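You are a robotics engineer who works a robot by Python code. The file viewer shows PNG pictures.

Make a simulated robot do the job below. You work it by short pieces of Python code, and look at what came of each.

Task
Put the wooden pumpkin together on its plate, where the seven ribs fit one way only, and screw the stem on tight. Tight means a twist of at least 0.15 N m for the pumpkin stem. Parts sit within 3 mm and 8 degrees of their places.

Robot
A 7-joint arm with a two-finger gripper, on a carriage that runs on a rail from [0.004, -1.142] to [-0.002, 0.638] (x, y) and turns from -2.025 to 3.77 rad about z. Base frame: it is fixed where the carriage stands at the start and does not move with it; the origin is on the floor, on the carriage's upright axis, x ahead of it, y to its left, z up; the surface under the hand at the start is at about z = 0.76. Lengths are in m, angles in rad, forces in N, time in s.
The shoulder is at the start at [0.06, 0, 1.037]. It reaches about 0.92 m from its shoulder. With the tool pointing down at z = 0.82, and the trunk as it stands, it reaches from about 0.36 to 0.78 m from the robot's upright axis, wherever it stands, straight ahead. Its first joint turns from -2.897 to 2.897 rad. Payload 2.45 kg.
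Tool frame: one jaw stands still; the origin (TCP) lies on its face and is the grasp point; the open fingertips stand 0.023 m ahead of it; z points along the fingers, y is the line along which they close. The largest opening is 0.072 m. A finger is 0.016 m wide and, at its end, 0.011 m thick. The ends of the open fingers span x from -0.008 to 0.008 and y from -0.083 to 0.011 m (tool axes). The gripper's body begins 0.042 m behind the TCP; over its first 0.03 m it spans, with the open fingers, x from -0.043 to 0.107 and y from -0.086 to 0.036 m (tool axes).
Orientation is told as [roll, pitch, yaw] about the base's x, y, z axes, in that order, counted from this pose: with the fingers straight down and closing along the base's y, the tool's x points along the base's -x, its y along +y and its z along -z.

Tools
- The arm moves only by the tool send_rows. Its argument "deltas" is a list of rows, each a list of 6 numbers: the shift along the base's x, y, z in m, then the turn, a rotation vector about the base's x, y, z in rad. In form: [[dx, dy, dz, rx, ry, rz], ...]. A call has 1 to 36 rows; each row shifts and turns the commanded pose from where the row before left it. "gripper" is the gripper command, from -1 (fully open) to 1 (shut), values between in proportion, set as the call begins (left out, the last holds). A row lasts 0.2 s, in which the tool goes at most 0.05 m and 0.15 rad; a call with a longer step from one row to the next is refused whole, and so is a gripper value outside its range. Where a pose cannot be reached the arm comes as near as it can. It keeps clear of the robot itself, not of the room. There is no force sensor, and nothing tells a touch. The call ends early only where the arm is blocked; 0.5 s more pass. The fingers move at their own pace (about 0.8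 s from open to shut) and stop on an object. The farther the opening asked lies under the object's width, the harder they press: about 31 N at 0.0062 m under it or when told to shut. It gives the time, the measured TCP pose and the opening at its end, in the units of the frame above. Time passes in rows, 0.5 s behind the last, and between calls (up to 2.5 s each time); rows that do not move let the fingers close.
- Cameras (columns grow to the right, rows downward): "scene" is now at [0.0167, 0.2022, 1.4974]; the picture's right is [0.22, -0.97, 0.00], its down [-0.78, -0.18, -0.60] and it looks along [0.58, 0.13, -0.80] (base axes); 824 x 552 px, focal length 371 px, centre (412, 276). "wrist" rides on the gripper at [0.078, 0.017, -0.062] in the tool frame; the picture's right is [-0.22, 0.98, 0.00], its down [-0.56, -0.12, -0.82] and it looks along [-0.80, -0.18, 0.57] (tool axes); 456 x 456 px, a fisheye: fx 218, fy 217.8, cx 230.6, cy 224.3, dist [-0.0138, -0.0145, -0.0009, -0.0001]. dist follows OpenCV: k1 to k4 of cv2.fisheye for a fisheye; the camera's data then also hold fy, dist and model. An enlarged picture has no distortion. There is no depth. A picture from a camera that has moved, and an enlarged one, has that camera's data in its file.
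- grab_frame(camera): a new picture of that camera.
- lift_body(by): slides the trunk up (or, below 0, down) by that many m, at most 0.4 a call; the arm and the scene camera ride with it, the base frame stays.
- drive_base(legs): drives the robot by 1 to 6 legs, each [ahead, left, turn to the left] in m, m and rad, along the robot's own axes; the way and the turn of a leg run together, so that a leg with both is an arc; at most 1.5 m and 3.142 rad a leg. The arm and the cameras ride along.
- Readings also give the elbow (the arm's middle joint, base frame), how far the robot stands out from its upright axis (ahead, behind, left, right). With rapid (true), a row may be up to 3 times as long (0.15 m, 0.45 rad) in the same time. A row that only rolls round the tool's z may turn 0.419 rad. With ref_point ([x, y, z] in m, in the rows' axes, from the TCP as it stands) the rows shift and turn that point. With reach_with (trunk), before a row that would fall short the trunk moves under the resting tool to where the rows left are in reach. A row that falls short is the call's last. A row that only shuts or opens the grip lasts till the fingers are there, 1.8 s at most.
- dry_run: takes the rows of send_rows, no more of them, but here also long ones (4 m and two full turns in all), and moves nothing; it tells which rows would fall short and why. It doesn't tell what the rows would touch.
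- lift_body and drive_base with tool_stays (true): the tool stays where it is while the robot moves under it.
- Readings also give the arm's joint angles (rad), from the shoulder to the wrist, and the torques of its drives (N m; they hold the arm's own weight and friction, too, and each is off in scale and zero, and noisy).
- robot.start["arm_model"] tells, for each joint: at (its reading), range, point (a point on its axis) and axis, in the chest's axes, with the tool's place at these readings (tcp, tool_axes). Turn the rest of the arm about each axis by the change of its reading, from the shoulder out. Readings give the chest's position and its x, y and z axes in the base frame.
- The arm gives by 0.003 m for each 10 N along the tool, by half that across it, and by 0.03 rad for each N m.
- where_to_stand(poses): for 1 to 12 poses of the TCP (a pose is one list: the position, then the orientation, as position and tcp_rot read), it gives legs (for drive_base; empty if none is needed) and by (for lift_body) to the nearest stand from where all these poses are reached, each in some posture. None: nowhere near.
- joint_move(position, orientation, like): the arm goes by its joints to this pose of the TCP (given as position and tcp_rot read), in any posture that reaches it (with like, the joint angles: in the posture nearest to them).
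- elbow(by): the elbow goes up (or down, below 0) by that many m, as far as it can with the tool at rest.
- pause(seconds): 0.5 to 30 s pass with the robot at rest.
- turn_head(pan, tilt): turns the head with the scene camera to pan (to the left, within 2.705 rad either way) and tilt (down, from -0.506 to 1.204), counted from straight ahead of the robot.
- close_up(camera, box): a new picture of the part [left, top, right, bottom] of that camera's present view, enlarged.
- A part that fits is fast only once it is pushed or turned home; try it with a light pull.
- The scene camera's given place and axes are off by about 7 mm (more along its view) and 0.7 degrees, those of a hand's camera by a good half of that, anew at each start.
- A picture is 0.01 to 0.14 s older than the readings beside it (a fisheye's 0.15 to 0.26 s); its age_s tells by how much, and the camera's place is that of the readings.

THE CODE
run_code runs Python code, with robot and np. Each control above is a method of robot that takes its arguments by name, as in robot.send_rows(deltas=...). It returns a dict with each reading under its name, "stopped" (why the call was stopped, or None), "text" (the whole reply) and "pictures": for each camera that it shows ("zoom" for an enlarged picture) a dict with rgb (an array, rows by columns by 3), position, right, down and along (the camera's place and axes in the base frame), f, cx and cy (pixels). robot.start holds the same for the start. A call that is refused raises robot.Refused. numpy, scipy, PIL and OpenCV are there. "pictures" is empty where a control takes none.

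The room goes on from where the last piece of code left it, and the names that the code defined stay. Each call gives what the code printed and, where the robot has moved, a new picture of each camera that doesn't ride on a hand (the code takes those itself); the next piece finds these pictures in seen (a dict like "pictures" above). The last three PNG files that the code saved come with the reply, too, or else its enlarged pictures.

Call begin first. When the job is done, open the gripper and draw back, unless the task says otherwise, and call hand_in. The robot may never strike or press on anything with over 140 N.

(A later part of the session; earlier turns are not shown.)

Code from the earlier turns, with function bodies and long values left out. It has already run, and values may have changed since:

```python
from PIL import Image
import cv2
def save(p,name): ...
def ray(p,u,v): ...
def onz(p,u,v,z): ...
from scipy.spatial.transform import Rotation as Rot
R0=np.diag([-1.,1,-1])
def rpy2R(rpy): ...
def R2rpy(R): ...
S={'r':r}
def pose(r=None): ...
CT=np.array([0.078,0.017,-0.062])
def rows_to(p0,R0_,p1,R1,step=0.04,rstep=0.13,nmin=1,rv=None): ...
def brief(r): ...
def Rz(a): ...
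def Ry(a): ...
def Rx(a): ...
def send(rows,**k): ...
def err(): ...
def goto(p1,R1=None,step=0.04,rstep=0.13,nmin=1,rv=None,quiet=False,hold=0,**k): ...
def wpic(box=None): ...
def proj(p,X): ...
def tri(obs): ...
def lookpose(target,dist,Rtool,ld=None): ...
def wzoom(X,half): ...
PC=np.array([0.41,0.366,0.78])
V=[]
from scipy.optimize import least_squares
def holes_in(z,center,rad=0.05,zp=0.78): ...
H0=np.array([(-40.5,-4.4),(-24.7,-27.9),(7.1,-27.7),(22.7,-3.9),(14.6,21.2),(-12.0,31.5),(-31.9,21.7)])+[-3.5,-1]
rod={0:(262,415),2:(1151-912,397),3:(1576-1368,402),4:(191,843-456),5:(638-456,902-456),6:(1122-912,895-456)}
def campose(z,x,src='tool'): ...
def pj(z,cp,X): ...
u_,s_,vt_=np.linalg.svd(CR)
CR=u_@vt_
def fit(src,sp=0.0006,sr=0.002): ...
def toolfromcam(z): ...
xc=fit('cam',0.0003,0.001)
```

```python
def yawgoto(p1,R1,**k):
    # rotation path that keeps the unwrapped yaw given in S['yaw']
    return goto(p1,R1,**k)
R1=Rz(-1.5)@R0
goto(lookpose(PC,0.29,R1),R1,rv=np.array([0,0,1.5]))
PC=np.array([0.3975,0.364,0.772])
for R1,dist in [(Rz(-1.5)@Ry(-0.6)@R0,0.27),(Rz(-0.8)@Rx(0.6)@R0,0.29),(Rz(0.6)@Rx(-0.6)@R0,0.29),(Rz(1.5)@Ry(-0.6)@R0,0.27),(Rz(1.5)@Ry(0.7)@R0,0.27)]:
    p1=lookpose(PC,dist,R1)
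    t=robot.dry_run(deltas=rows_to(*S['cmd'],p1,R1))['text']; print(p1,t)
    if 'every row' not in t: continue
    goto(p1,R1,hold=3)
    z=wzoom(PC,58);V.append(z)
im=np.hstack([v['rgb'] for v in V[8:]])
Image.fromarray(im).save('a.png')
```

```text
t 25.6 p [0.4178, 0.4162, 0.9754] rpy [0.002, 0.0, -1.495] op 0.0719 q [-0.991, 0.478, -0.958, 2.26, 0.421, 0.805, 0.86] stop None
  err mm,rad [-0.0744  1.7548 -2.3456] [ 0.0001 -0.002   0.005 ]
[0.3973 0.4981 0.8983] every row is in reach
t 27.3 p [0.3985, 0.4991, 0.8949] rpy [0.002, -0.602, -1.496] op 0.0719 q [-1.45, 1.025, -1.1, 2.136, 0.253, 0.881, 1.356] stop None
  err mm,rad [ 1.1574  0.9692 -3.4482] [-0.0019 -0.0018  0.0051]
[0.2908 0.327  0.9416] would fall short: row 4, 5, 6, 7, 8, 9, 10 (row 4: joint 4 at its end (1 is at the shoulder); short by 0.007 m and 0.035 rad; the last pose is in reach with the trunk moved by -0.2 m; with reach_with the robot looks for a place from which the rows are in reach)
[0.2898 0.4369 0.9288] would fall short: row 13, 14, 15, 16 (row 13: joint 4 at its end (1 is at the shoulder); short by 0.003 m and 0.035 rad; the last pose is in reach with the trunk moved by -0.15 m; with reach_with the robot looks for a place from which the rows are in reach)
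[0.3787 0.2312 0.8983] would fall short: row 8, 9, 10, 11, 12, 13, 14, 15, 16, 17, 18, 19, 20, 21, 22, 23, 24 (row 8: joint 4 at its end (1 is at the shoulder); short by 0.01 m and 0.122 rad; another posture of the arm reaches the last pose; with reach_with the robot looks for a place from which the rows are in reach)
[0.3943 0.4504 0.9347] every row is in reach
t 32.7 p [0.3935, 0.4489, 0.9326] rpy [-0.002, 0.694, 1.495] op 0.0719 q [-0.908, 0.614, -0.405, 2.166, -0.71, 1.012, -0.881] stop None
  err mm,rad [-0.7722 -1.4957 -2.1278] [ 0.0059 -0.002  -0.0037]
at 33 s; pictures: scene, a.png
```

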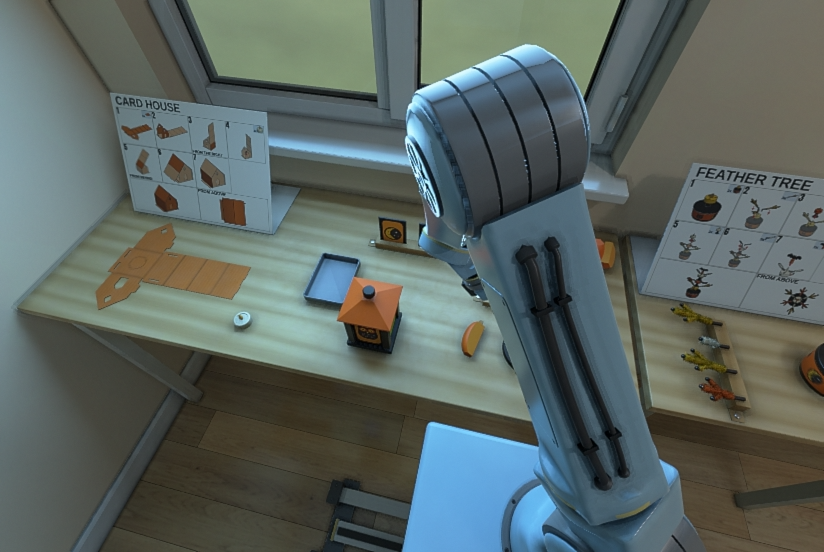

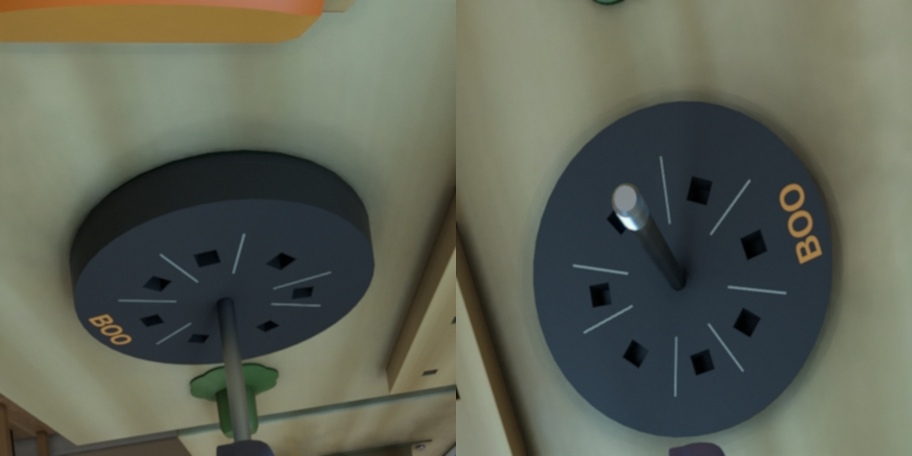

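```python
def avgpose(z):
    z['cam']=toolfromcam(z)
    ps=[z['cam'],z['tool']]
    p=np.mean([a[0] for a in ps],0); R=Rot.from_matrix([a[1] for a in ps]).mean().as_matrix()
    z['avg']=(p,R); return p,R
HE=xc[:6].copy()
def fixcam(z,src='avg'):
    if src=='avg': avgpose(z)
    p,Rc=campose(z,HE,src); o=dict(z); o['position']=p; o['right'],o['down'],o['along']=Rc.T; return o
Hh=xc[6:20].reshape(7,2)
for z in V[8:]:
    zz=fixcam(z); z['h']=holes_in(zz,PC,zp=0.7726)
    for h in z['h']: h['id']=int(np.argmin(np.linalg.norm(Hh-h['X'][:2],axis=1))); print(h['id'],(h['X'][:2]-Hh[h['id']])*1000,h['size'])
for z in V: avgpose(z)
rod[9]=(625-456,198)
xd=fit('avg',0.0005,0.0012)
```

```text
1 [ 0.2048 -4.4108] (8.286995887756348, 8.150315284729004)
2 [ 0.3948 -4.1474] (7.99592399597168, 8.087148666381836)
0 [-0.0843 -4.2842] (8.252890586853027, 8.10655403137207)
3 [ 0.4358 -3.8052] (7.871576309204102, 8.195863723754883)
6 [ 0.1814 -3.8765] (7.984787464141846, 8.101802825927734)
4 [ 0.4936 -3.6945] (8.142455101013184, 8.278761863708496)
5 [ 0.3503 -3.7345] (8.310181617736816, 8.172674179077148)
5 [-0.3147 -4.0023] (8.266225814819336, 8.310755729675293)
4 [ 0.0931 -4.1909] (8.331421852111816, 8.3232421875)
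6 [-0.573  -3.9618] (8.289844512939453, 8.346500396728516)
3 [-0.3746 -4.2852] (8.332962036132812, 8.356639862060547)
0 [-0.7299 -4.0646] (8.336925506591797, 8.366532325744629)
1 [-0.7002 -4.2056] (8.439499855041504, 8.381712913513184)
avg cost 109.29648850568805 122
he [ 0.0047  0.0036 -0.0046  0.003   0.0023  0.0014] [0.001  0.0005 0.0021 0.0011 0.0022 0.0016]
[[0.3651 0.3598]
 [0.3814 0.3357]
 [0.4139 0.336 ]
 [0.4298 0.3603]
 [0.4215 0.386 ]
 [0.3948 0.3965]
 [0.3738 0.3865]] 0.7782218863959445 [0.3975 0.364  0.8666] [0.0004 0.0002 0.0007 0.001 ]
[[-0.4609  0.5199  0.0973  0.3628  0.1314 -1.0827]
 [ 0.8263  0.1557 -0.0451  0.5379 -0.82    0.7521]
 [-0.7054 -0.1017 -0.0697 -0.2378  0.4159  1.7915]
 [-1.1068 -0.1745  0.1969 -0.0007  0.4529 -0.3112]
 [ 0.5602  0.154  -0.1885  0.1255 -0.7515  0.1849]
 [ 0.0142 -0.4638 -0.125  -0.789  -0.5575 -1.0801]
 [ 0.485  -0.2433  0.0821 -0.2418 -0.9327 -0.6518]
 [-0.316   0.1693  0.1262  0.1479  0.3355 -0.6883]
 [-0.0898 -0.3168  0.1459 -0.0304 -0.354  -0.3267]
 [ 0.7932  0.3013 -0.2202 -0.3396  0.0946  1.9867]]
at 33 s; pictures: none, as the robot has not moved
```

```python
HE=xd[:6].copy(); Hh=xd[6:20].reshape(7,2); ZP=xd[20]
def circ(P):
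    s=least_squares(lambda c:np.linalg.norm(P-c[:2],axis=1)-c[2],np.r_[P.mean(0),0.03]); return s.x,s.fun
c,f_=circ(Hh); print(c,f_*1000); PC=np.r_[c[:2],ZP]
ang=np.degrees(np.arctan2(Hh[:,1]-c[1],Hh[:,0]-c[0]))%360; print(ang)
d=(np.roll(ang,-1)-ang)%360
A=np.eye(7)+np.roll(np.eye(7),1,1); print('widths',np.linalg.solve(A/2,d))
def rectify(z,center,half,res,zp,up=np.array([1.,0,0]),right=np.array([0,-1.,0])):
    n=int(2*half/res); a=(np.arange(n)-(n-1)/2)*res
    X=np.r_[center[:2],zp][None,None]+a[None,:,None]*right[None,None]-a[:,None,None]*up[None,None]
    uv=proj(z,X.reshape(-1,3)).reshape(n,n,2).astype(np.float32)
    return cv2.remap(z['rgb'],uv[...,0],uv[...,1],cv2.INTER_CUBIC)
ims=[rectify(fixcam(z),PC,0.07,0.0002,ZP) for z in V[:8]]
med=np.median(ims,0).astype(np.uint8); Image.fromarray(med).save('a.png')
# polar profile
g=med.astype(float).sum(2); n=g.shape[0]
th=np.radians(np.arange(0,360,0.1)); rr=np.arange(0.024,0.043,0.0005)
prof=np.mean([cv2.remap(g.astype(np.float32),((n-1)/2-r_*np.sin(th)/0.0002).astype(np.float32)[None],((n-1)/2-r_*np.cos(th)/0.0002).astype(np.float32)[None],cv2.INTER_LINEAR)[0] for r_ in rr],0)
from scipy.signal import find_peaks
pk,_=find_peaks(prof,prominence=50,distance=100,height=np.median(prof)+30); print(pk/10,np.diff(np.r_[pk,pk[0]+3600])/10)
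# fingers
def toolcam(z):
    o=dict(z); o['position']=CT+HE[:3]; Rc=CR@Rot.from_rotvec(HE[3:]).as_matrix(); o['right'],o['down'],o['along']=Rc.T; return o
def draw(z,segs,scale=2,col=(0,255,0),im=None):
    if im is None: im=cv2.resize(np.ascontiguousarray(z['rgb']),None,fx=scale,fy=scale,interpolation=cv2.INTER_CUBIC)
    for s_ in segs:
        uv=(proj(z,np.array(s_))+0.5)*scale-0.5
        if np.abs(uv).max()>1e5: continue
        cv2.polylines(im,[np.round(uv*16).astype(np.int32)],False,col,1,cv2.LINE_AA,4)
    return im
def boxsegs(x0,x1,y0,y1,z0,z1):
    r=lambda z:[[x0,y0,z],[x1,y0,z],[x1,y1,z],[x0,y1,z],[x0,y0,z]]
    return [r(z0),r(z1)]+[[[x,y,z0],[x,y,z1]] for x in(x0,x1) for y in (y0,y1)]
zf=wpic([175,160,295,290]); tz=toolcam(zf)
im=draw(tz,boxsegs(-.008,.008,0,.011,-.042,.023)+[[[.008,0,0],[.008,.011,0]]])
Image.fromarray(im).save('b.png')
```

```text
[0.3974 0.3641 0.0326] [ 0.0072 -0.0135  0.0181 -0.0148  0.0038  0.0039 -0.0048]
[187.4629 240.4817 300.4582 353.4495  42.4315  94.6458 136.4824]
widths [58.4097 47.6279 72.3251 33.6574 64.3068 40.1218 43.5513]
[ 10.4  75.5 113.7 159.1 217.1 264.6 336.7] [65.1 38.2 45.4 58.  47.5 72.1 33.7]
at 33 s; pictures: a.png, b.png
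```

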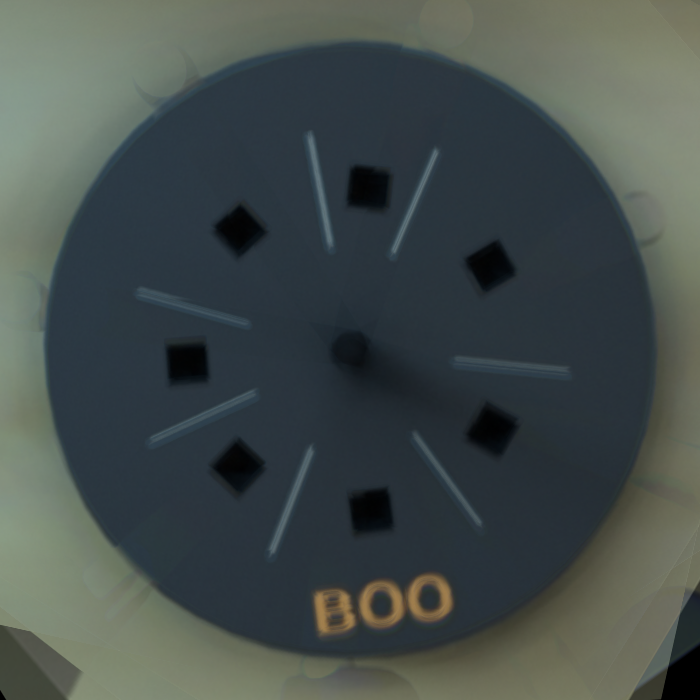

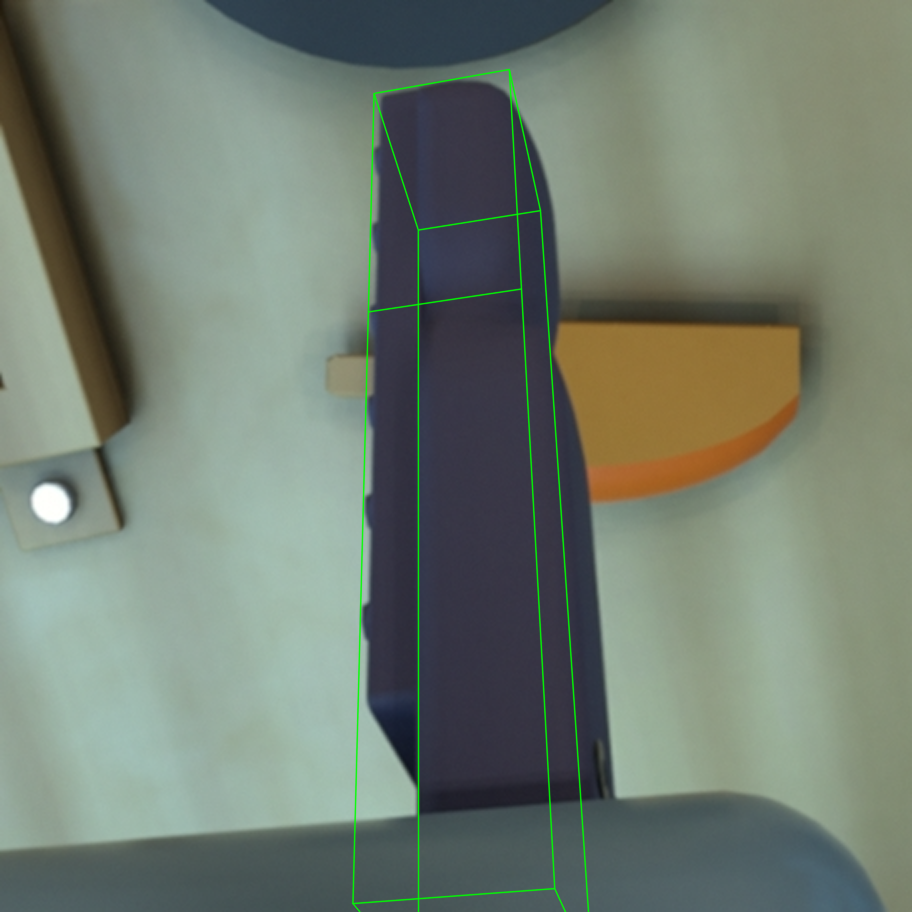

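```python
ANG=np.radians(ang); WID=np.linalg.solve(A/2,d)
s0=robot.start['pictures']['scene']; s1=robot.grab_frame(camera='scene')['pictures']['scene']
for n,a,b in [('lantern knob',(209,261),(368,292)),('lantern roof FR',(227,297),(390,329)),('roof FL',(181,288),(337,320)),('roof BR',(252,257),(402,286)),('sill top front right',(483,163),(627,179)),('sill bot front right',(480,182),(624,203)),('card1 top right',(281,200),(405,221)),('card2 top right',(314,207),(446,228)),('table back corner',(497,215),(618,234)),('tray corner',(239,238),(360,258))]:
    X,res=tri([(s0,*a),(s1,*b)]); print(n,X-[0.01,0.001,0.001],res)
print(onz(s1,645,445,0.764),onz(s1,20,310,0.764))
```

```text
lantern knob [0.3726 0.7058 0.914 ] [0.44 0.44]
lantern roof FR [0.321  0.651  0.8802] [1.19 1.19]
roof FL [0.3204 0.7556 0.8767] [0.07 0.07]
roof BR [0.4264 0.6533 0.8767] [1. 1.]
sill top front right [0.792  0.2031 0.9358] [3.7 3.7]
sill bot front right [0.7456 0.2018 0.909 ] [0.7 0.7]
card1 top right [0.6478 0.7005 0.8364] [0.99 0.99]
card2 top right [0.6252 0.5948 0.8563] [0.54 0.54]
table back corner [0.82   0.137  0.7427] [0.86 0.86]
tray corner [0.5543 0.7965 0.7709] [2.42 2.42]
[0.2638 0.1546 0.764 ] [0.2515 1.5189 0.764 ]
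at 33 s; pictures: none, as the robot has not moved
```

```python
ZT=0.762
def boxpts(x0,x1,y0,y1,z0,z1,s=0.008):
    g=[np.linspace(a,b,max(2,int(np.ceil((b-a)/s))+1)) for a,b in((x0,x1),(y0,y1),(z0,z1))]
    P=np.array(np.meshgrid(*g,indexing='ij')).reshape(3,-1).T
    m=np.isclose(P[:,0],x0)|np.isclose(P[:,0],x1)|np.isclose(P[:,1],y0)|np.isclose(P[:,1],y1)|np.isclose(P[:,2],z0)|np.isclose(P[:,2],z1)
    return P[m]
def cylpts(r,z0,z1,s=0.01):
    th=np.arange(0,2*np.pi,s/r); zs=np.linspace(z0,z1,int((z1-z0)/s)+2)
    return np.array([[r*np.cos(t),r*np.sin(t),z] for t in th for z in zs])
BODY=np.vstack([boxpts(-.043,.043,-.086,.036,-.075,-.042),boxpts(.043,.107,-.01,.045,-.10,-.042),cylpts(0.048,-.14,-.075),cylpts(0.065,-.24,-.14)])
def fingers(op): return np.vstack([boxpts(-.008,.008,0,.012,-.042,.023,.004),boxpts(-.008,.008,-op-.012,-op,-.042,.023,.004)])
OBS={'table':(0.26,0.85,-1,1.5,0.70,ZT),'lantern':(0.315,0.432,0.647,0.76,ZT,0.915),'sill':(0.742,0.95,0.19,1.5,0.90,0.945),'wall':(0.82,1,-1,1.5,0,2),
 'rod':(0.3934,0.4014,0.360,0.368,ZT,0.867),'plate':(0.336,0.459,0.303,0.425,ZT,0.778),'rackB':(0.60,0.655,0.235,0.46,ZT,0.80),'rackF':(0.485,0.53,0.21,0.485,ZT,0.781),
 'cards':(0.60,0.66,0.57,0.77,ZT,0.855),'stem':(0.36,0.415,0.2,0.26,ZT,0.81),'s1':(0.60,0.64,0.41,0.45,0.8,0.888),'s2':(0.60,0.64,0.32,0.375,0.8,0.888),'s3':(0.60,0.64,0.23,0.30,0.8,0.888),
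 'tree':(0.42,0.60,-0.02,0.12,ZT,0.86),'board':(0.62,0.85,-0.35,0.15,ZT,1.0)}
def clear(p,R,op=0.072,extra=None,skip=(),parts=('b','f')):
    P=[]
    if 'b' in parts:P.append(BODY)
    if 'f' in parts:P.append(fingers(op))
    if extra is not None: P.append(extra)
    W=np.vstack(P)@R.T+p; out={}
    for n,b in OBS.items():
        if n in skip: continue
        lo=np.array(b[0::2]);hi=np.array(b[1::2])
        dd=np.maximum(lo-W,W-hi); out[n]=float((np.linalg.norm(np.maximum(dd,0),axis=1)+np.minimum(dd.max(1),0)).min())
    return out
def pathclear(rows,start=None,**k):
    p,R=start or S['cmd']; best={}
    for d in rows:
        for h in (0.5,0.5):
            p=p+np.array(d[:3])*h; R=Rot.from_rotvec(np.array(d[3:])*h).as_matrix()@R
            for n,v in clear(p,R,**k).items(): best[n]=min(best.get(n,9),v)
    return {n:round(v*1000,1) for n,v in sorted(best.items(),key=lambda a:a[1])[:4]}
def safe(p1,R1=None,margin=12,rv=None,ck={},**k):
    pc,Rc=S['cmd']
    if R1 is None: R1=Rc
    rows=rows_to(pc,Rc,p1,R1,rv=rv)
    c=pathclear(rows,**ck)
    t=robot.dry_run(deltas=rows if len(rows)<=36 else rows_to(pc,Rc,p1,R1,rv=rv,step=1,rstep=0.3))['text']
    if min(c.values())<margin or 'every row' not in t:
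        print('NOT MOVING',c,t); raise RuntimeError('unsafe')
    print('  clear',c)
    return goto(p1,R1,rv=rv,**k)
FR=np.array([0.395,0.49,0.775])
pc,Rc=S['cmd']; safe(pc+[0,0,0.04])
RV={}
R1=Rz(np.pi/2)@R0
safe(lookpose(FR,0.25,R1),R1,hold=3); RV['F']=[wzoom(FR,55)]
R1=Rz(0.)@R0
safe(lookpose(FR,0.22,R1),R1,hold=3); RV['F'].append(wzoom(FR,55))
R1=Rz(-1.57)@R0
safe(lookpose(FR,0.22,R1),R1,hold=3); RV['F'].append(wzoom(FR,55))
R1=Rz(-2.9)@R0
safe(lookpose(FR,0.22,R1),R1,hold=3); RV['F'].append(wzoom(FR,55))
Image.fromarray(np.hstack([v['rgb'] for v in RV['F']])).save('a.png')
```

```text
clear {'rod': 89.7, 'lantern': 110.7, 's1': 127.2, 's2': 139.8}
t 33.6 p [0.3952, 0.4515, 0.9729] rpy [0.0, 0.694, 1.495] op 0.0719 q [-0.923, 0.52, -0.419, 2.149, -0.75, 1.134, -0.956] stop None
  err mm,rad [ 0.9278  1.1043 -1.8278] [ 0.006  -0.0004 -0.005 ]
  clear {'rod': 96.0, 's1': 131.0, 'rackF': 133.6, 'plate': 138.5}
t 35.6 p [0.3878, 0.4597, 0.9341] rpy [0.001, -0.002, 1.572] op 0.0719 q [-0.372, 0.386, -0.014, 2.349, -0.103, 0.471, -1.353] stop None
  err mm,rad [ 0.1806  0.1196 -2.8187] [0.002  0.001  0.0012]
  clear {'rod': 44.8, 'plate': 109.0, 'lantern': 113.7, 'table': 125.0}
t 38.8 p [0.3782, 0.4933, 0.9085] rpy [0.001, 0.003, -0.001] op 0.0719 q [-0.805, 0.492, -0.415, 2.349, 0.419, 0.447, -0.182] stop None
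  err mm,rad [ 0.6093 -1.1549 -1.5484] [ 0.001  0.003 -0.001]
  clear {'lantern': 45.6, 'rod': 48.6, 'plate': 109.0, 'table': 125.0}
t 42.1 p [0.3992, 0.5068, 0.9069] rpy [-0.002, -0.002, -1.568] op 0.0719 q [-1.136, 0.674, -0.864, 2.267, 0.757, 0.726, 0.927] stop None
  err mm,rad [-0.2411 -0.6128 -3.1484] [-0.002  0.002  0.002]
  clear {'lantern': 49.6, 's1': 99.1, 'rod': 110.3, 'plate': 120.5}
t 45.0 p [0.412, 0.4896, 0.9079] rpy [0.001, -0.001, -2.902] op 0.0719 q [-1.267, 0.897, -1.189, 2.251, 0.892, 1.056, 1.904] stop None
  err mm,rad [-0.9695 -0.2396 -2.1484] [-0.0012  0.0007 -0.002 ]
at 45 s; pictures: scene, a.png
```

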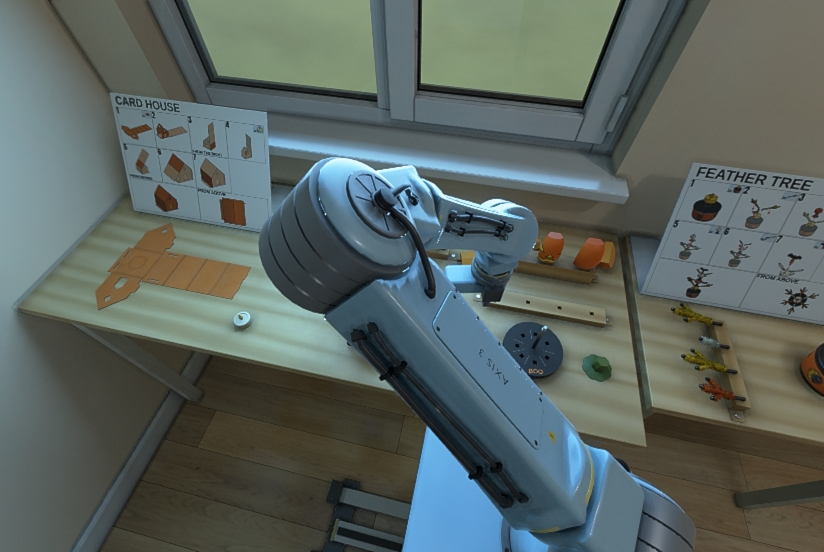

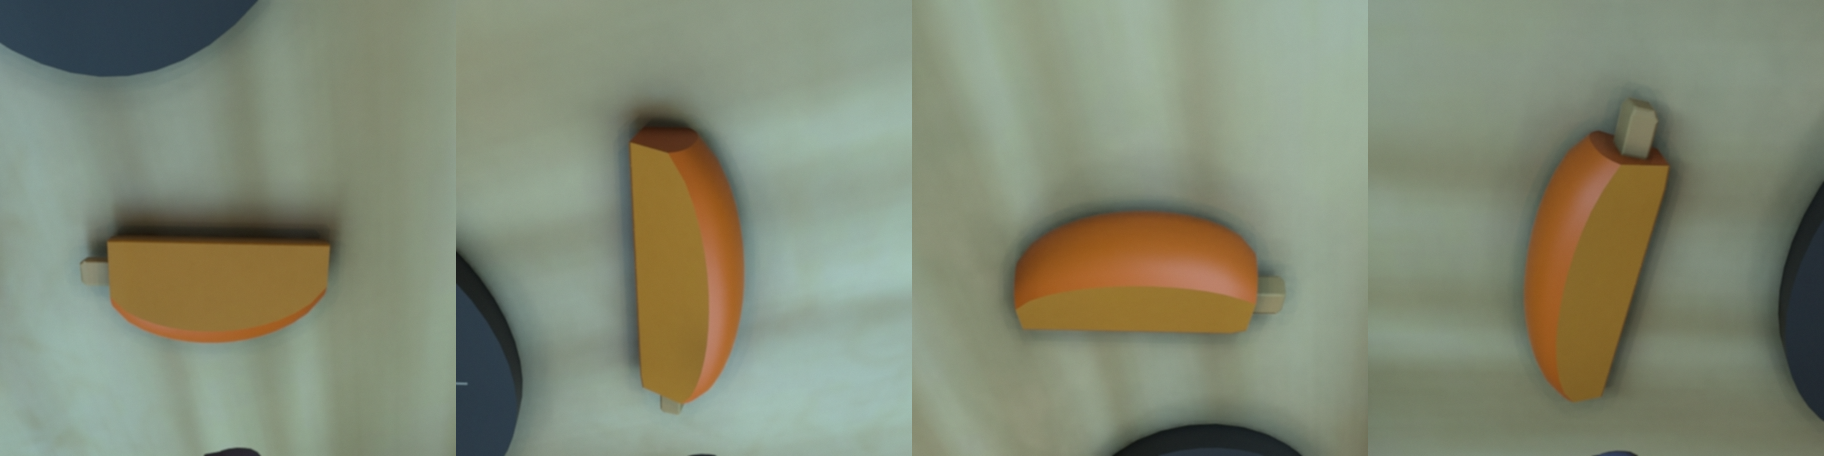

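```python
F=[fixcam(z) for z in RV['F']]
pts={'bi':[(109,240),(187,386),(335,331),(300,166)],'ti':[(330,245),(175,143),(110,328),(233,395)],'bo':[(111,298),(227,402),(345,303),(252,164)],'to':[(326,288),(214,152),(104,310),(204,402)]}
T={}
for n,l in pts.items():
    T[n],res=tri([(F[i],*l[i]) for i in range(4)]); print(n,T[n],res)
print('H',np.linalg.norm(T['bi']-T['ti']),'bottom side',np.linalg.norm(T['bi']-T['bo']),'top side',np.linalg.norm(T['ti']-T['to']))
for a,b in(('bi','bo'),('ti','to')):
    v=T[b]-T[a]; print(np.degrees(np.arcsin(v[2]/np.linalg.norm(v))))
im=np.vstack([np.hstack([cv2.resize(F[0]['rgb'][180:400,60:380],None,fx=3,fy=3,interpolation=cv2.INTER_CUBIC),cv2.resize(F[2]['rgb'][160:380,80:400],None,fx=3,fy=3,interpolation=cv2.INTER_CUBIC)]),np.hstack([cv2.resize(F[1]['rgb'][90:200,140:300],None,fx=6,fy=6,interpolation=cv2.INTER_CUBIC),cv2.resize(F[3]['rgb'][85:195,170:330],None,fx=6,fy=6,interpolation=cv2.INTER_CUBIC)])])
Image.fromarray(im).save('a.png')
```

```text
bi [0.4279 0.4685 0.7736] [0.35 0.36 0.48 0.13]
ti [0.3539 0.4862 0.7745] [0.31 0.56 0.32 0.48]
bo [0.4314 0.4828 0.7833] [0.19 0.63 0.41 0.6 ]
to [0.3565 0.4965 0.7822] [0.09 0.46 0.26 0.26]
H 0.07606411477530939 bottom side 0.0175676861608859 top side 0.013157509578118847
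33.23133930303774
35.576040151496116
at 45 s; pictures: a.png
```

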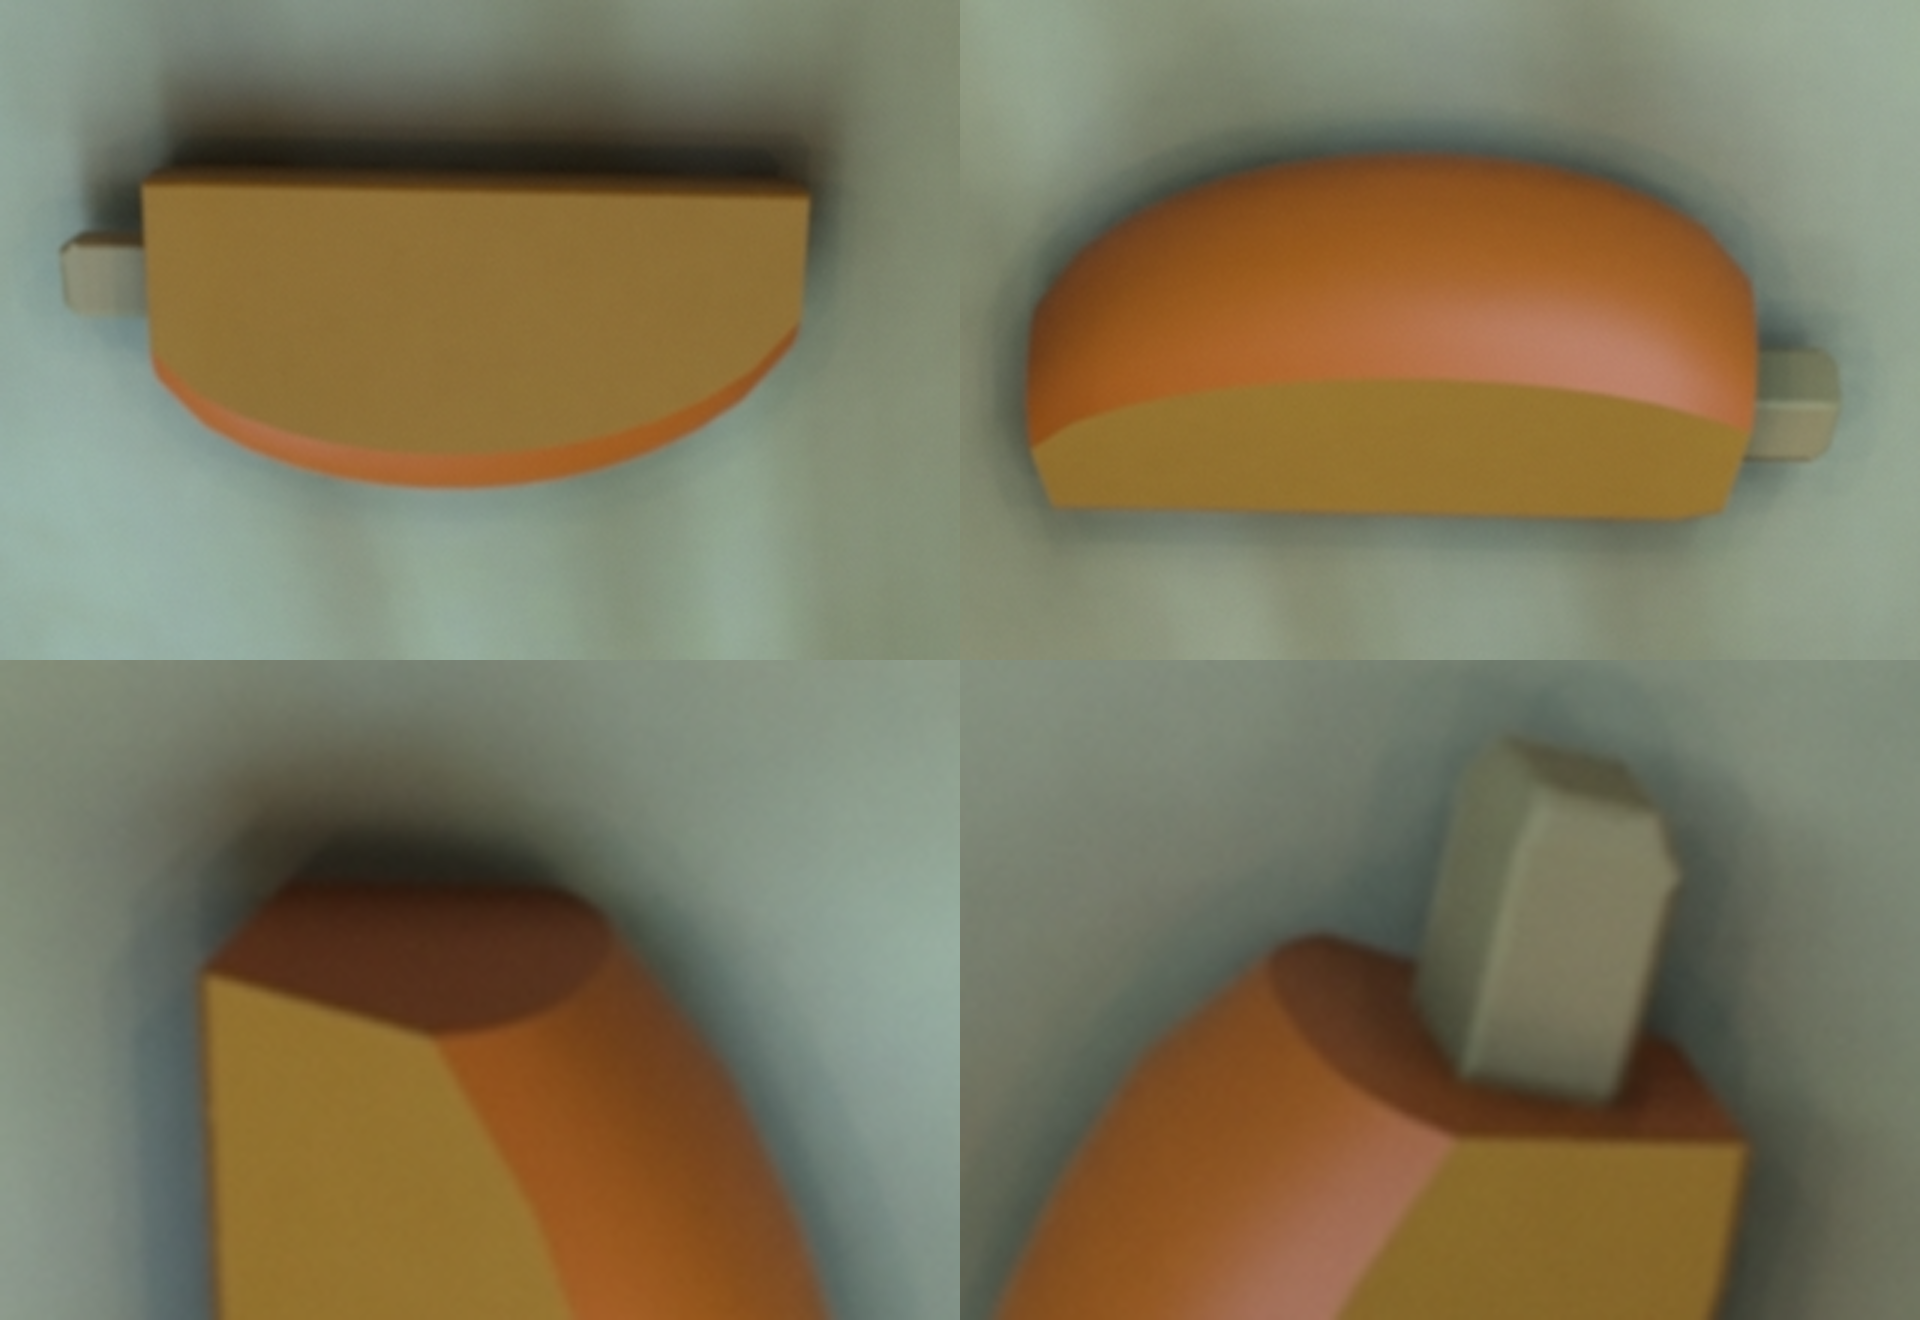

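```python
from scipy.ndimage import map_coordinates
SH=dict(H=0.076,ri=0.020,c0=0.0376,c1=0.033,c2=0.05,c3=0.0,c4=0.0,k=0.04,px=0.0326,ps=0.0035,pl=0.010,g=0.0003)
def Rprof(t,sh):
    s=2*t-1; e=sh['c0']*(1-t)+sh['c1']*t; m=(sh['c0']+sh['c1'])/2
    return e+(1-s*s)*((sh['c2']-m)+sh['c3']*s+sh['c4']*s*s)
def ribpt(q,sh,a):
    # q rows: kind(0 body,1 peg), t, f(-1..1), rho(0 inner..1 outer)
    q=np.atleast_2d(q); t,f,rho=q[:,1],q[:,2],q[:,3]
    R=Rprof(t,sh)*(1+sh['k']*(1-f*f)); ph=f*a; sh_x=sh['g']/np.sin(a)
    o=np.c_[R*np.cos(ph),R*np.sin(ph)-f*sh['g']/np.cos(a)]
    i=np.c_[np.full(len(t),sh['ri']*np.cos(a)),f*(sh['ri']*np.sin(a)-sh['g']/np.cos(a))]
    B=np.c_[i*(1-rho[:,None])+o*rho[:,None],t*sh['H']]
    Pg=np.c_[sh['px']+rho*sh['ps'],f*sh['ps'],-t*sh['pl']]
    return np.where(q[:,:1]==0,B,Pg)
def outn(t,f,sh,a):
    e=1e-3; q=np.c_[0*t,t,f,1+0*t]; P=ribpt(q,sh,a)
    n=np.cross(ribpt(q+[0,0,e,0],sh,a)-P,ribpt(q+[0,e,0,0],sh,a)-P); return P,n/np.linalg.norm(n,axis=1)[:,None]
def insidebody(P,sh,a,m=0.0003):
    t=P[:,2]/sh['H']; ph=np.arctan2(P[:,1],P[:,0]); f=ph/a
    return (P[:,2]>m)&(P[:,2]<sh['H']-m)&(P[:,0]>sh['ri']*np.cos(a)+m)&(np.abs(P[:,1])*np.cos(a)<P[:,0]*np.sin(a)-sh['g']-m)&(np.hypot(P[:,0],P[:,1])<Rprof(np.clip(t,0,1),sh)*(1+sh['k']*(1-np.clip(f,-1,1)**2))-m)
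def insidepeg(P,sh,m=0.0003): return (np.abs(P[:,0]-sh['px'])<sh['ps']-m)&(np.abs(P[:,1])<sh['ps']-m)&(P[:,2]<0)&(P[:,2]>-sh['pl']+m)
def ribedges(sh,a,cam,peg=True):
    Q=[];D=[]
    def add(q,dq): q=np.array(q,float); Q.append(q); D.append(np.tile(dq,(len(q),1)) if np.ndim(dq)==1 else dq)
    ts=np.linspace(0.04,0.96,20); us=np.linspace(0.15,0.85,5); fs=np.linspace(-0.8,0.8,7)
    for f in(-1,1):
        add([[0,t,f,0] for t in ts],[0,1,0,0]); add([[0,t,f,1] for t in ts],[0,1,0,0])
        for t in (0,1): add([[0,t,f,u] for u in us],[0,0,0,1])
    for t in (0,1):
        add([[0,t,f,0] for f in fs],[0,0,1,0]); add([[0,t,f,1] for f in fs],[0,0,1,0])
    ff=np.linspace(-0.97,0.97,60)
    for t in ts:
        P,n=outn(np.full(60,t),ff,sh,a); s=((cam-P)*n).sum(1)
        for j in np.nonzero(s[:-1]*s[1:]<0)[0]:
            f=ff[j]+(ff[j+1]-ff[j])*s[j]/(s[j]-s[j+1]); add([[0,t,f,1]],[0,1,0,0])
    if peg:
        for f in(-1,1):
            for u in(-1,1): add([[1,t,f,u] for t in np.linspace(0.1,0.75,5)],[0,1,0,0])
            add([[1,1,f*0.8,u] for u in(-.4,0,.4)],[0,0,0,1]); add([[1,1,u,f*0.8] for u in(-.4,0,.4)],[0,0,1,0])
    Q=np.vstack(Q);D=np.vstack(D);P=ribpt(Q,sh,a)
    d=cam-P; d/=np.linalg.norm(d,axis=1)[:,None]; vis=np.ones(len(P),bool)
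    for s in np.r_[0.0008,0.0015,np.arange(0.002,0.09,0.0015)]:
        X=P+d*s; vis&=~insidebody(X,sh,a,0.00015)
        if peg: vis&=~insidepeg(X,sh)
    return Q[vis],D[vis]
def hitbox(P,cam,b):
    lo=np.array(b[0::2]);hi=np.array(b[1::2]); d=cam-P; d=np.where(np.abs(d)<1e-9,1e-9,d)
    t1=(lo-P)/d;t2=(hi-P)/d; tn=np.minimum(t1,t2).max(1);tf=np.maximum(t1,t2).min(1)
    return (tf>np.maximum(tn,0))&(tn<1)
def camof(z): return np.array(z['position']),np.array([z['right'],z['down'],z['along']]).T
def search(z,uv,nrm,rng):
    if 'sm' not in z: z['sm']=cv2.GaussianBlur(z['rgb'].astype(np.float32),(0,0),0.9)
    s=np.arange(-rng-1,rng+1.01,0.5); tan=np.c_[-nrm[:,1],nrm[:,0]]; acc=0
    for o in(-2,0,2):
        X=uv[:,None]+s[None,:,None]*nrm[:,None]+o*tan[:,None]
        acc=acc+np.stack([map_coordinates(z['sm'][...,c],[X[...,1],X[...,0]],order=1,mode='nearest') for c in range(3)],-1)/3
    gr=(acc[:,2:]-acc[:,:-2]); lum=gr.mean(2,keepdims=True); g=np.linalg.norm(gr-0.5*lum,axis=2); s=s[1:-1]
    ismax=np.zeros_like(g,bool); ismax[:,1:-1]=(g[:,1:-1]>=g[:,:-2])&(g[:,1:-1]>g[:,2:])
    sc=np.sqrt(g)*ismax*np.exp(-0.5*(s/rng)**2)[None]; j=np.clip(sc.argmax(1),1,len(s)-2); ii=np.arange(len(j))
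    a_,b_,c_=g[ii,j-1],g[ii,j],g[ii,j+1]; off=s[j]+0.5*np.clip(0.5*(a_-c_)/np.minimum(a_-2*b_+c_,-1e-6),-1,1)
    h,w_=z['rgb'].shape[:2]
    ok=(b_>2.2)&(sc.max(1)>0)&(uv[:,0]>3)&(uv[:,0]<w_-4)&(uv[:,1]>3)&(uv[:,1]<h-4)
    return off,ok
def fitrib(views,p,R,a,sh=None,free=(),freea=False,peg=True,rngs=(10,6,4,3,2),viewnoise=(0.0005,0.0012),occl=None,prior=None,verbose=True):
    sh=dict(sh or SH); p=np.array(p,float); n=len(views); E=np.zeros((n,6))
    for rng in rngs:
        obs=[]
        for i,z in enumerate(views):
            cp,cR=camof(z); cp=cp+E[i,:3]; cR=Rot.from_rotvec(E[i,3:]).as_matrix()@cR
            Q,D=ribedges(sh,a,R.T@(cp-p),peg); W=ribpt(Q,sh,a)@R.T+p
            keep=np.ones(len(Q),bool)
            if occl is not None: keep&=~occl(z,W)
            uv=pj(z,(cp,cR),W); t=pj(z,(cp,cR),ribpt(Q+1e-3*D,sh,a)@R.T+p)-uv; t/=np.linalg.norm(t,axis=1)[:,None]+1e-12
            nr=np.c_[-t[:,1],t[:,0]]; off,ok=search(z,uv,nr,rng); ok&=keep
            obs.append((Q[ok],(uv+off[:,None]*nr)[ok],nr[ok]))
        def unpack(x):
            s2=dict(sh)
            for j,k_ in enumerate(free): s2[k_]=sh[k_]+x[7+j]*(10 if k_=='k' else 1)
            return p+x[:3],Rot.from_rotvec(x[3:6]*20).as_matrix()@R,a+(x[6]*20 if freea else 0),s2,x[7+len(free):].reshape(n,6)
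        def f(x):
            p2,R2,a2,s2,E2=unpack(x); res=[]
            for i,z in enumerate(views):
                cp,cR=camof(z); Q,uv,nr=obs[i]
                r_=((pj(z,(cp+E2[i,:3],Rot.from_rotvec(E2[i,3:]).as_matrix()@cR),ribpt(Q,s2,a2)@R2.T+p2)-uv)*nr).sum(1)
                c_=max(0.6,rng/5); res.append(np.sign(r_)*c_*np.sqrt(np.log1p((r_/c_)**2))/0.8)
            res.append((E2[:,:3]/viewnoise[0]).ravel());res.append((E2[:,3:]/viewnoise[1]).ravel()); res.append(x[:7+len(free)]/0.005)
            if prior is not None: res.append(np.array(prior(p2,R2,a2,s2)))
            return np.concatenate(res)
        s=least_squares(f,np.r_[np.zeros(7+len(free)),E.ravel()],x_scale=1e-3,diff_step=None,max_nfev=25)
        p,R,a,sh,E=unpack(s.x)
    m=sum(len(o[0]) for o in obs); rms=np.sqrt(np.mean(s.fun[:m]**2))*0.8
    sd=np.sqrt(np.diag(np.linalg.inv(s.jac.T@s.jac)))
    if verbose: print('n',m,'rms',round(rms,2),'width',round(np.degrees(2*a),2),'+-',round(np.degrees(2*20*sd[6]),2) if freea else '',{k_:round(sh[k_],5) for k_ in free},'sd mm',np.round(sd[:3]*1000,2),'rad',np.round(sd[3:6]*20,4))
    return dict(p=p,R=R,a=a,sh=sh,E=E,rms=rms,n=m)
def showfit(views,ft,scale=2,peg=True,cols=None):
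    ims=[]
    for i,z in enumerate(views):
        cp,cR=camof(z)
        if 'E' in ft and len(ft['E'])==len(views): cp=cp+ft['E'][i,:3]; cR=Rot.from_rotvec(ft['E'][i,3:]).as_matrix()@cR
        Q,D=ribedges(ft['sh'],ft['a'],ft['R'].T@(cp-ft['p']),peg); uv=pj(z,(cp,cR),ribpt(Q,ft['sh'],ft['a'])@ft['R'].T+ft['p'])
        im=cv2.resize(np.ascontiguousarray(z['rgb']),None,fx=scale,fy=scale,interpolation=cv2.INTER_CUBIC)
        for u in (uv+0.5)*scale-0.5:
            if np.abs(u).max()<1e4: cv2.circle(im,tuple(np.round(u*16).astype(int).tolist()),20,(0,255,255),-1,cv2.LINE_AA,4)
        ims.append(im)
    return tile(ims,cols)
def tile(ims,cols=None):
    cols=cols or (len(ims) if len(ims)<=2 else (len(ims)+1)//2)
    h=max(i.shape[0] for i in ims);w_=max(i.shape[1] for i in ims); rows=(len(ims)+cols-1)//cols
    out=np.zeros((h*rows,w_*cols,3),np.uint8)
    for k_,i in enumerate(ims): out[k_//cols*h:k_//cols*h+i.shape[0],k_%cols*w_:k_%cols*w_+i.shape[1]]=i
    return out
def kabsch(A,B):
    A=np.array(A);B=np.array(B); R=Rot.align_vectors(B-B.mean(0),A-A.mean(0))[0].as_matrix(); return B.mean(0)-R@A.mean(0),R
a=np.radians(33.7/2)
for f in (1,-1):
    M=ribpt(np.array([[0,0,f,0],[0,1,f,0],[0,0,f,1],[0,1,f,1]],float),SH,a); p,R=kabsch(M,[T['bi'],T['ti'],T['bo'],T['to']])
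    if (ribpt([0,.5,0,.5],SH,a)@R.T+p)[0,2]<0.778: break
print(f,p,R)
ftF=fitrib(F,p,R,a,free=('H','c0','c1','c2','c3','c4','k','px','ps','pl','ri'),rngs=(14,10,6,4,3,2,2))
Image.fromarray(showfit(F,ftF)).save('a.png')
```

```text
-1 [0.4238 0.4524 0.7626] [[ 0.2249  0.0536 -0.9729]
 [ 0.9283  0.2916  0.2306]
 [ 0.296  -0.955   0.0158]]
n 427 rms 0.37 width 33.7 +-  {'H': np.float64(0.07617), 'c0': np.float64(0.04046), 'c1': np.float64(0.036), 'c2': np.float64(0.0508), 'c3': np.float64(0.00049), 'c4': np.float64(0.00564), 'k': np.float64(0.09444), 'px': np.float64(0.03273), 'ps': np.float64(0.00381), 'pl': np.float64(0.01078), 'ri': np.float64(0.02321)} sd mm [0.32 0.41 0.67] rad [0.0037 0.0023 0.0014]
at 45 s; pictures: a.png
```

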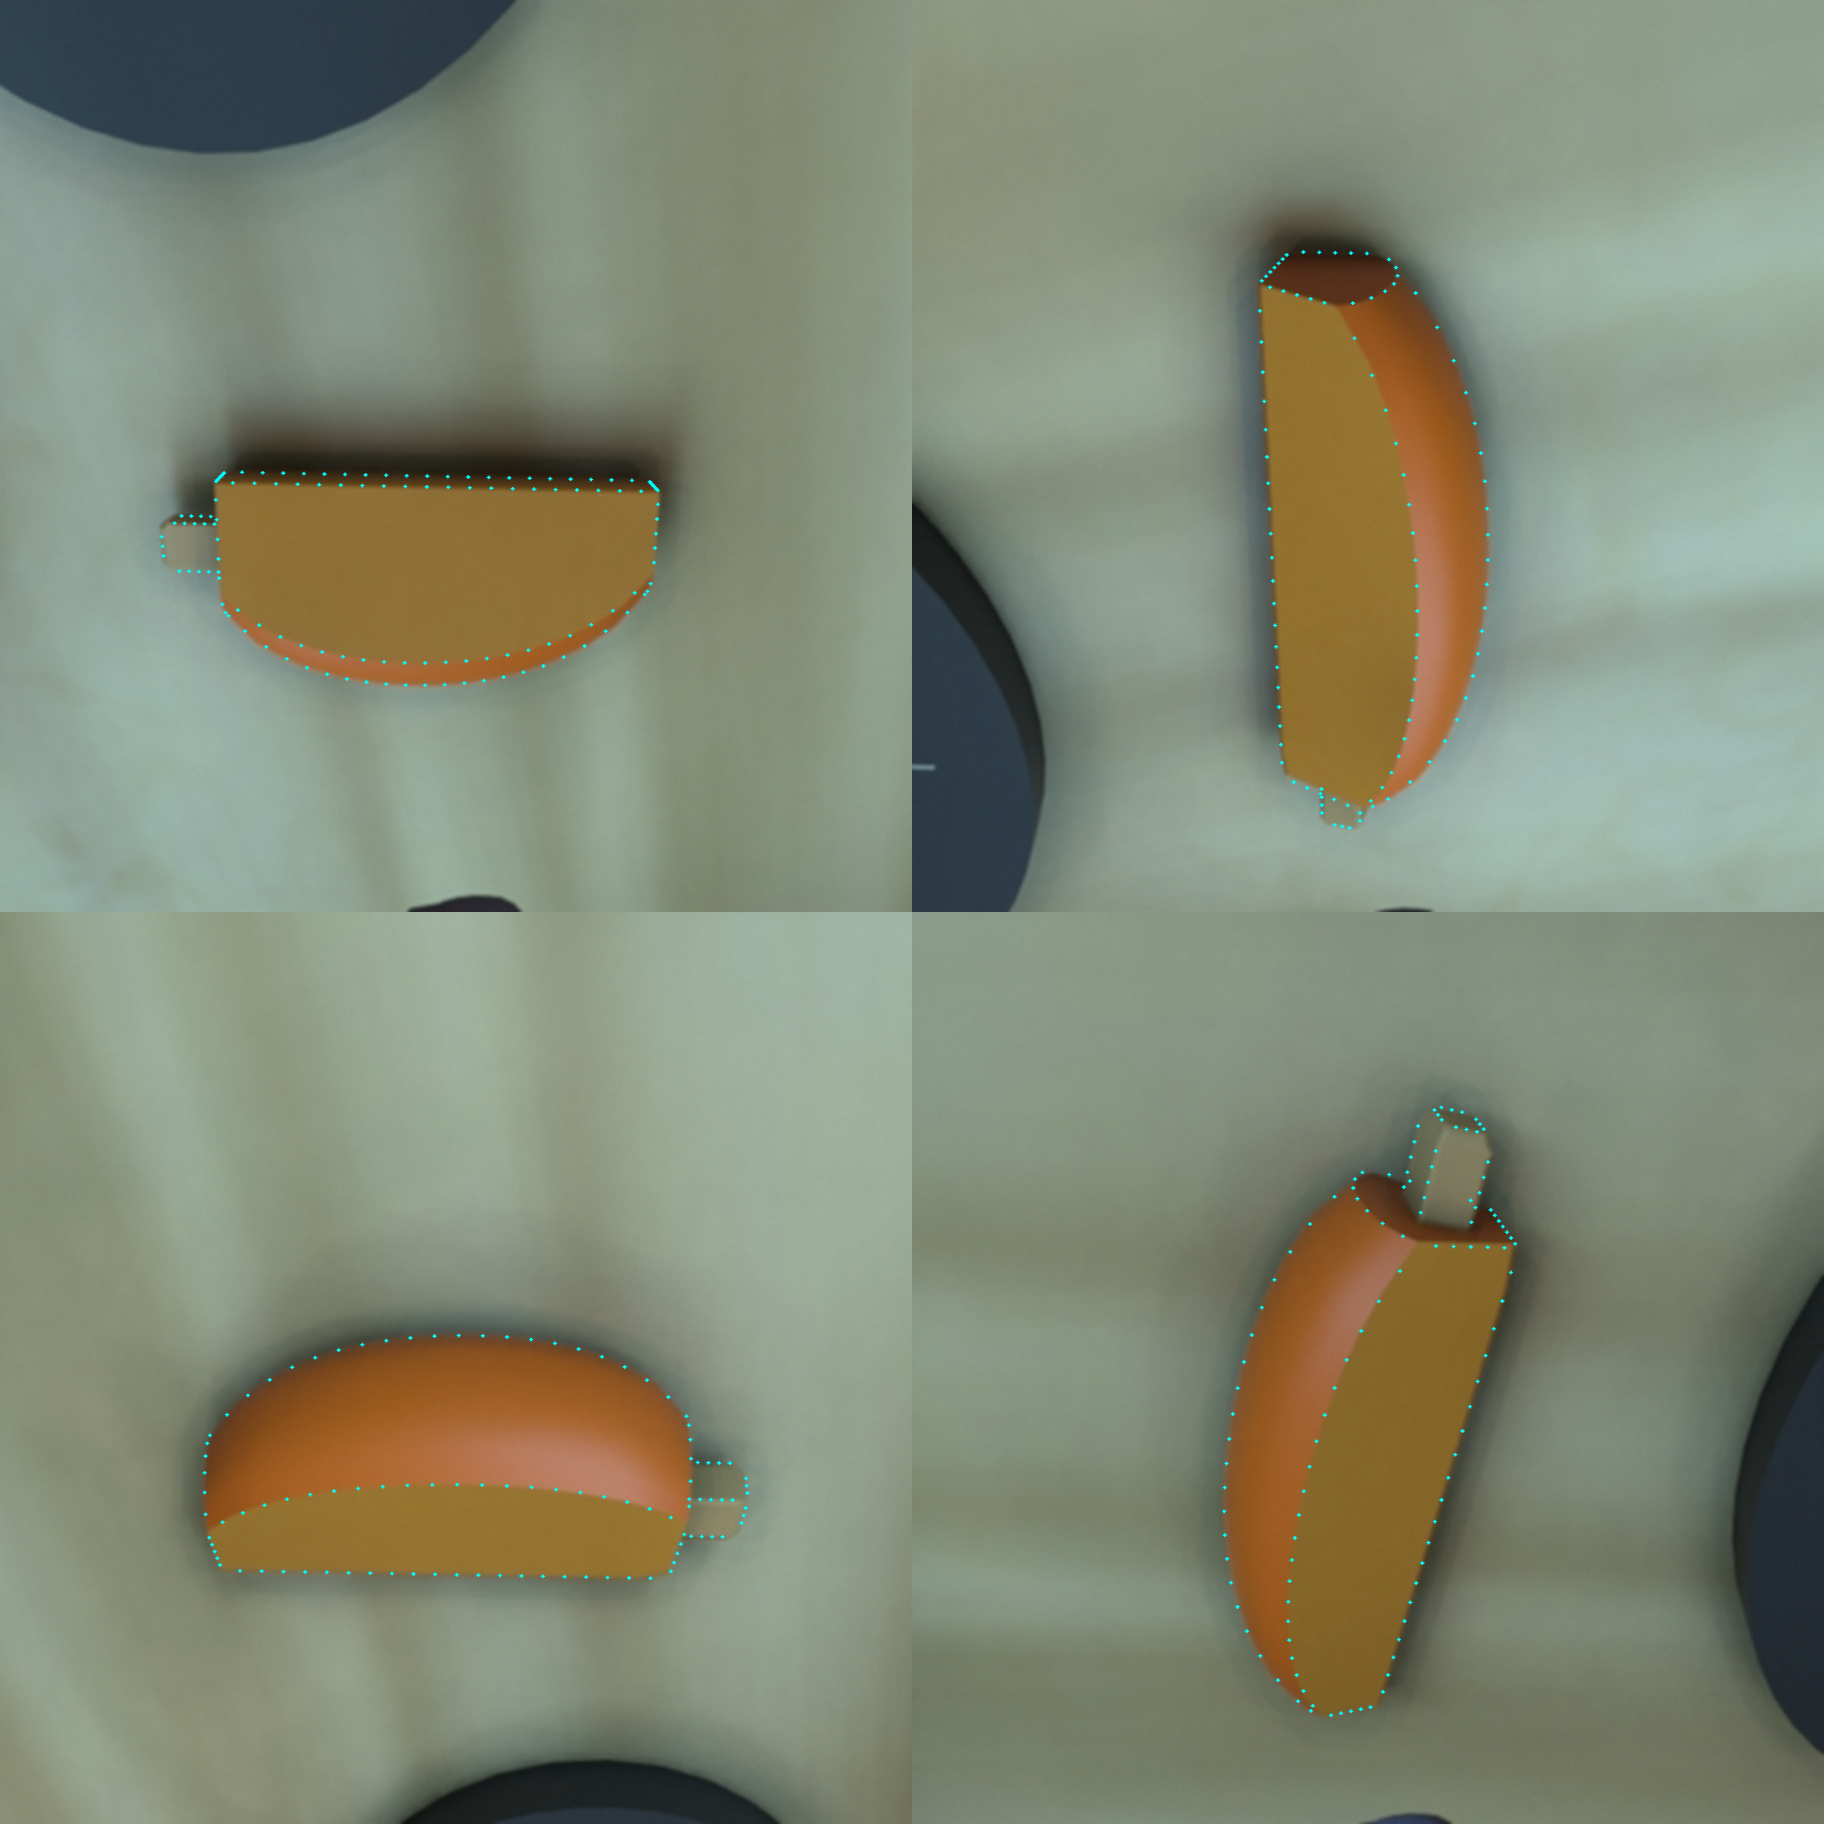

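```python
SH=dict(ftF['sh']); SH['px']=0.0326
pc,Rc=S['cmd']; safe(pc+[0.02,-0.02,0.06],Rz(-1.5)@R0)
TG={'L':np.array([0.615,0.52,0.785]),'S1':np.array([0.625,0.43,0.845]),'S2':np.array([0.625,0.345,0.845]),'S3':np.array([0.625,0.26,0.845]),'B':np.array([0.70,0.405,0.785]),'Rr':np.array([0.70,0.195,0.785]),
    'h1':np.array([0.509,0.46,0.781]),'h2':np.array([0.509,0.385,0.781]),'h3':np.array([0.509,0.31,0.781]),'h4':np.array([0.509,0.24,0.781]),'stem':np.array([0.387,0.23,0.785])}
def snap(names,size=0.062):
    w=wpic(); wf=w
    for n in names:
        X=TG[n]; dist=np.linalg.norm(X-w['position']); sz=size if n[0]!='h' else 0.045
        u,v=proj(w,X)[0]; half=max(38,218*sz/dist)
        z=wpic([max(0,u-half),max(0,v-half),min(456,u+half),min(456,v+half)]); z['tool']=pose(); z['cmd']=S['cmd']; z['op']=S['r']['opening']
        RV.setdefault(n,[]).append(z)
    return w
ws=[]
R1=Rz(-1.57)@R0; safe([0.60,0.55,0.945],R1,hold=3); ws.append(snap(['L','h1'])); 
R1=Rz(-0.6)@R0; safe([0.57,0.52,0.94],R1,hold=3); ws.append(snap(['L','S1','h1']))
R1=Rz(0.3)@R0; safe([0.57,0.46,0.95],R1,hold=3); ws.append(snap(['L','S1','h1']))
Image.fromarray(tile([w['rgb'] for w in ws]+[z['rgb'] for n in('L','S1','h1') for z in RV[n]],4)).save('a.png')
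```

```text
clear {'lantern': 74.6, 's1': 101.1, 'rod': 109.2, 'plate': 122.5}
t 47.8 p [0.433, 0.4696, 0.9672] rpy [0.003, 0.004, -1.497] op 0.0719 q [-1.072, 0.555, -0.937, 2.176, 0.468, 0.855, 0.935] stop None
  err mm,rad [ 0.0305 -0.2396 -2.8484] [ 0.0042 -0.0027  0.003 ]
  clear {'cards': 68.1, 's1': 88.2, 'sill': 105.7, 'lantern': 107.1}
t 49.5 p [0.5992, 0.5516, 0.9408] rpy [-0.001, -0.001, -1.565] op 0.0719 q [-0.857, 0.934, -0.836, 1.499, 0.41, 1.239, 1.059] stop None
  err mm,rad [-0.8  1.6 -4.2] [-0.001  0.001  0.005]
  clear {'cards': 67.9, 's1': 70.6, 'lantern': 103.3, 's2': 104.5}
t 51.8 p [0.5704, 0.5191, 0.9379] rpy [0.004, 0.0, -0.602] op 0.0719 q [-0.724, 0.771, -0.579, 1.672, 0.264, 1.002, 0.253] stop None
  err mm,rad [ 0.4 -0.9 -2.1] [ 0.0033 -0.0023 -0.002 ]
  clear {'s2': 39.5, 's1': 40.3, 'cards': 80.2, 's3': 87.6}
t 53.9 p [0.5689, 0.4613, 0.9465] rpy [0.001, 0.002, 0.3] op 0.0719 q [-0.456, 0.668, -0.311, 1.735, 0.035, 0.911, -0.534] stop None
  err mm,rad [-1.1  1.3 -3.5] [ 0.0004  0.0022 -0.    ]
at 54 s; pictures: scene, a.png
```

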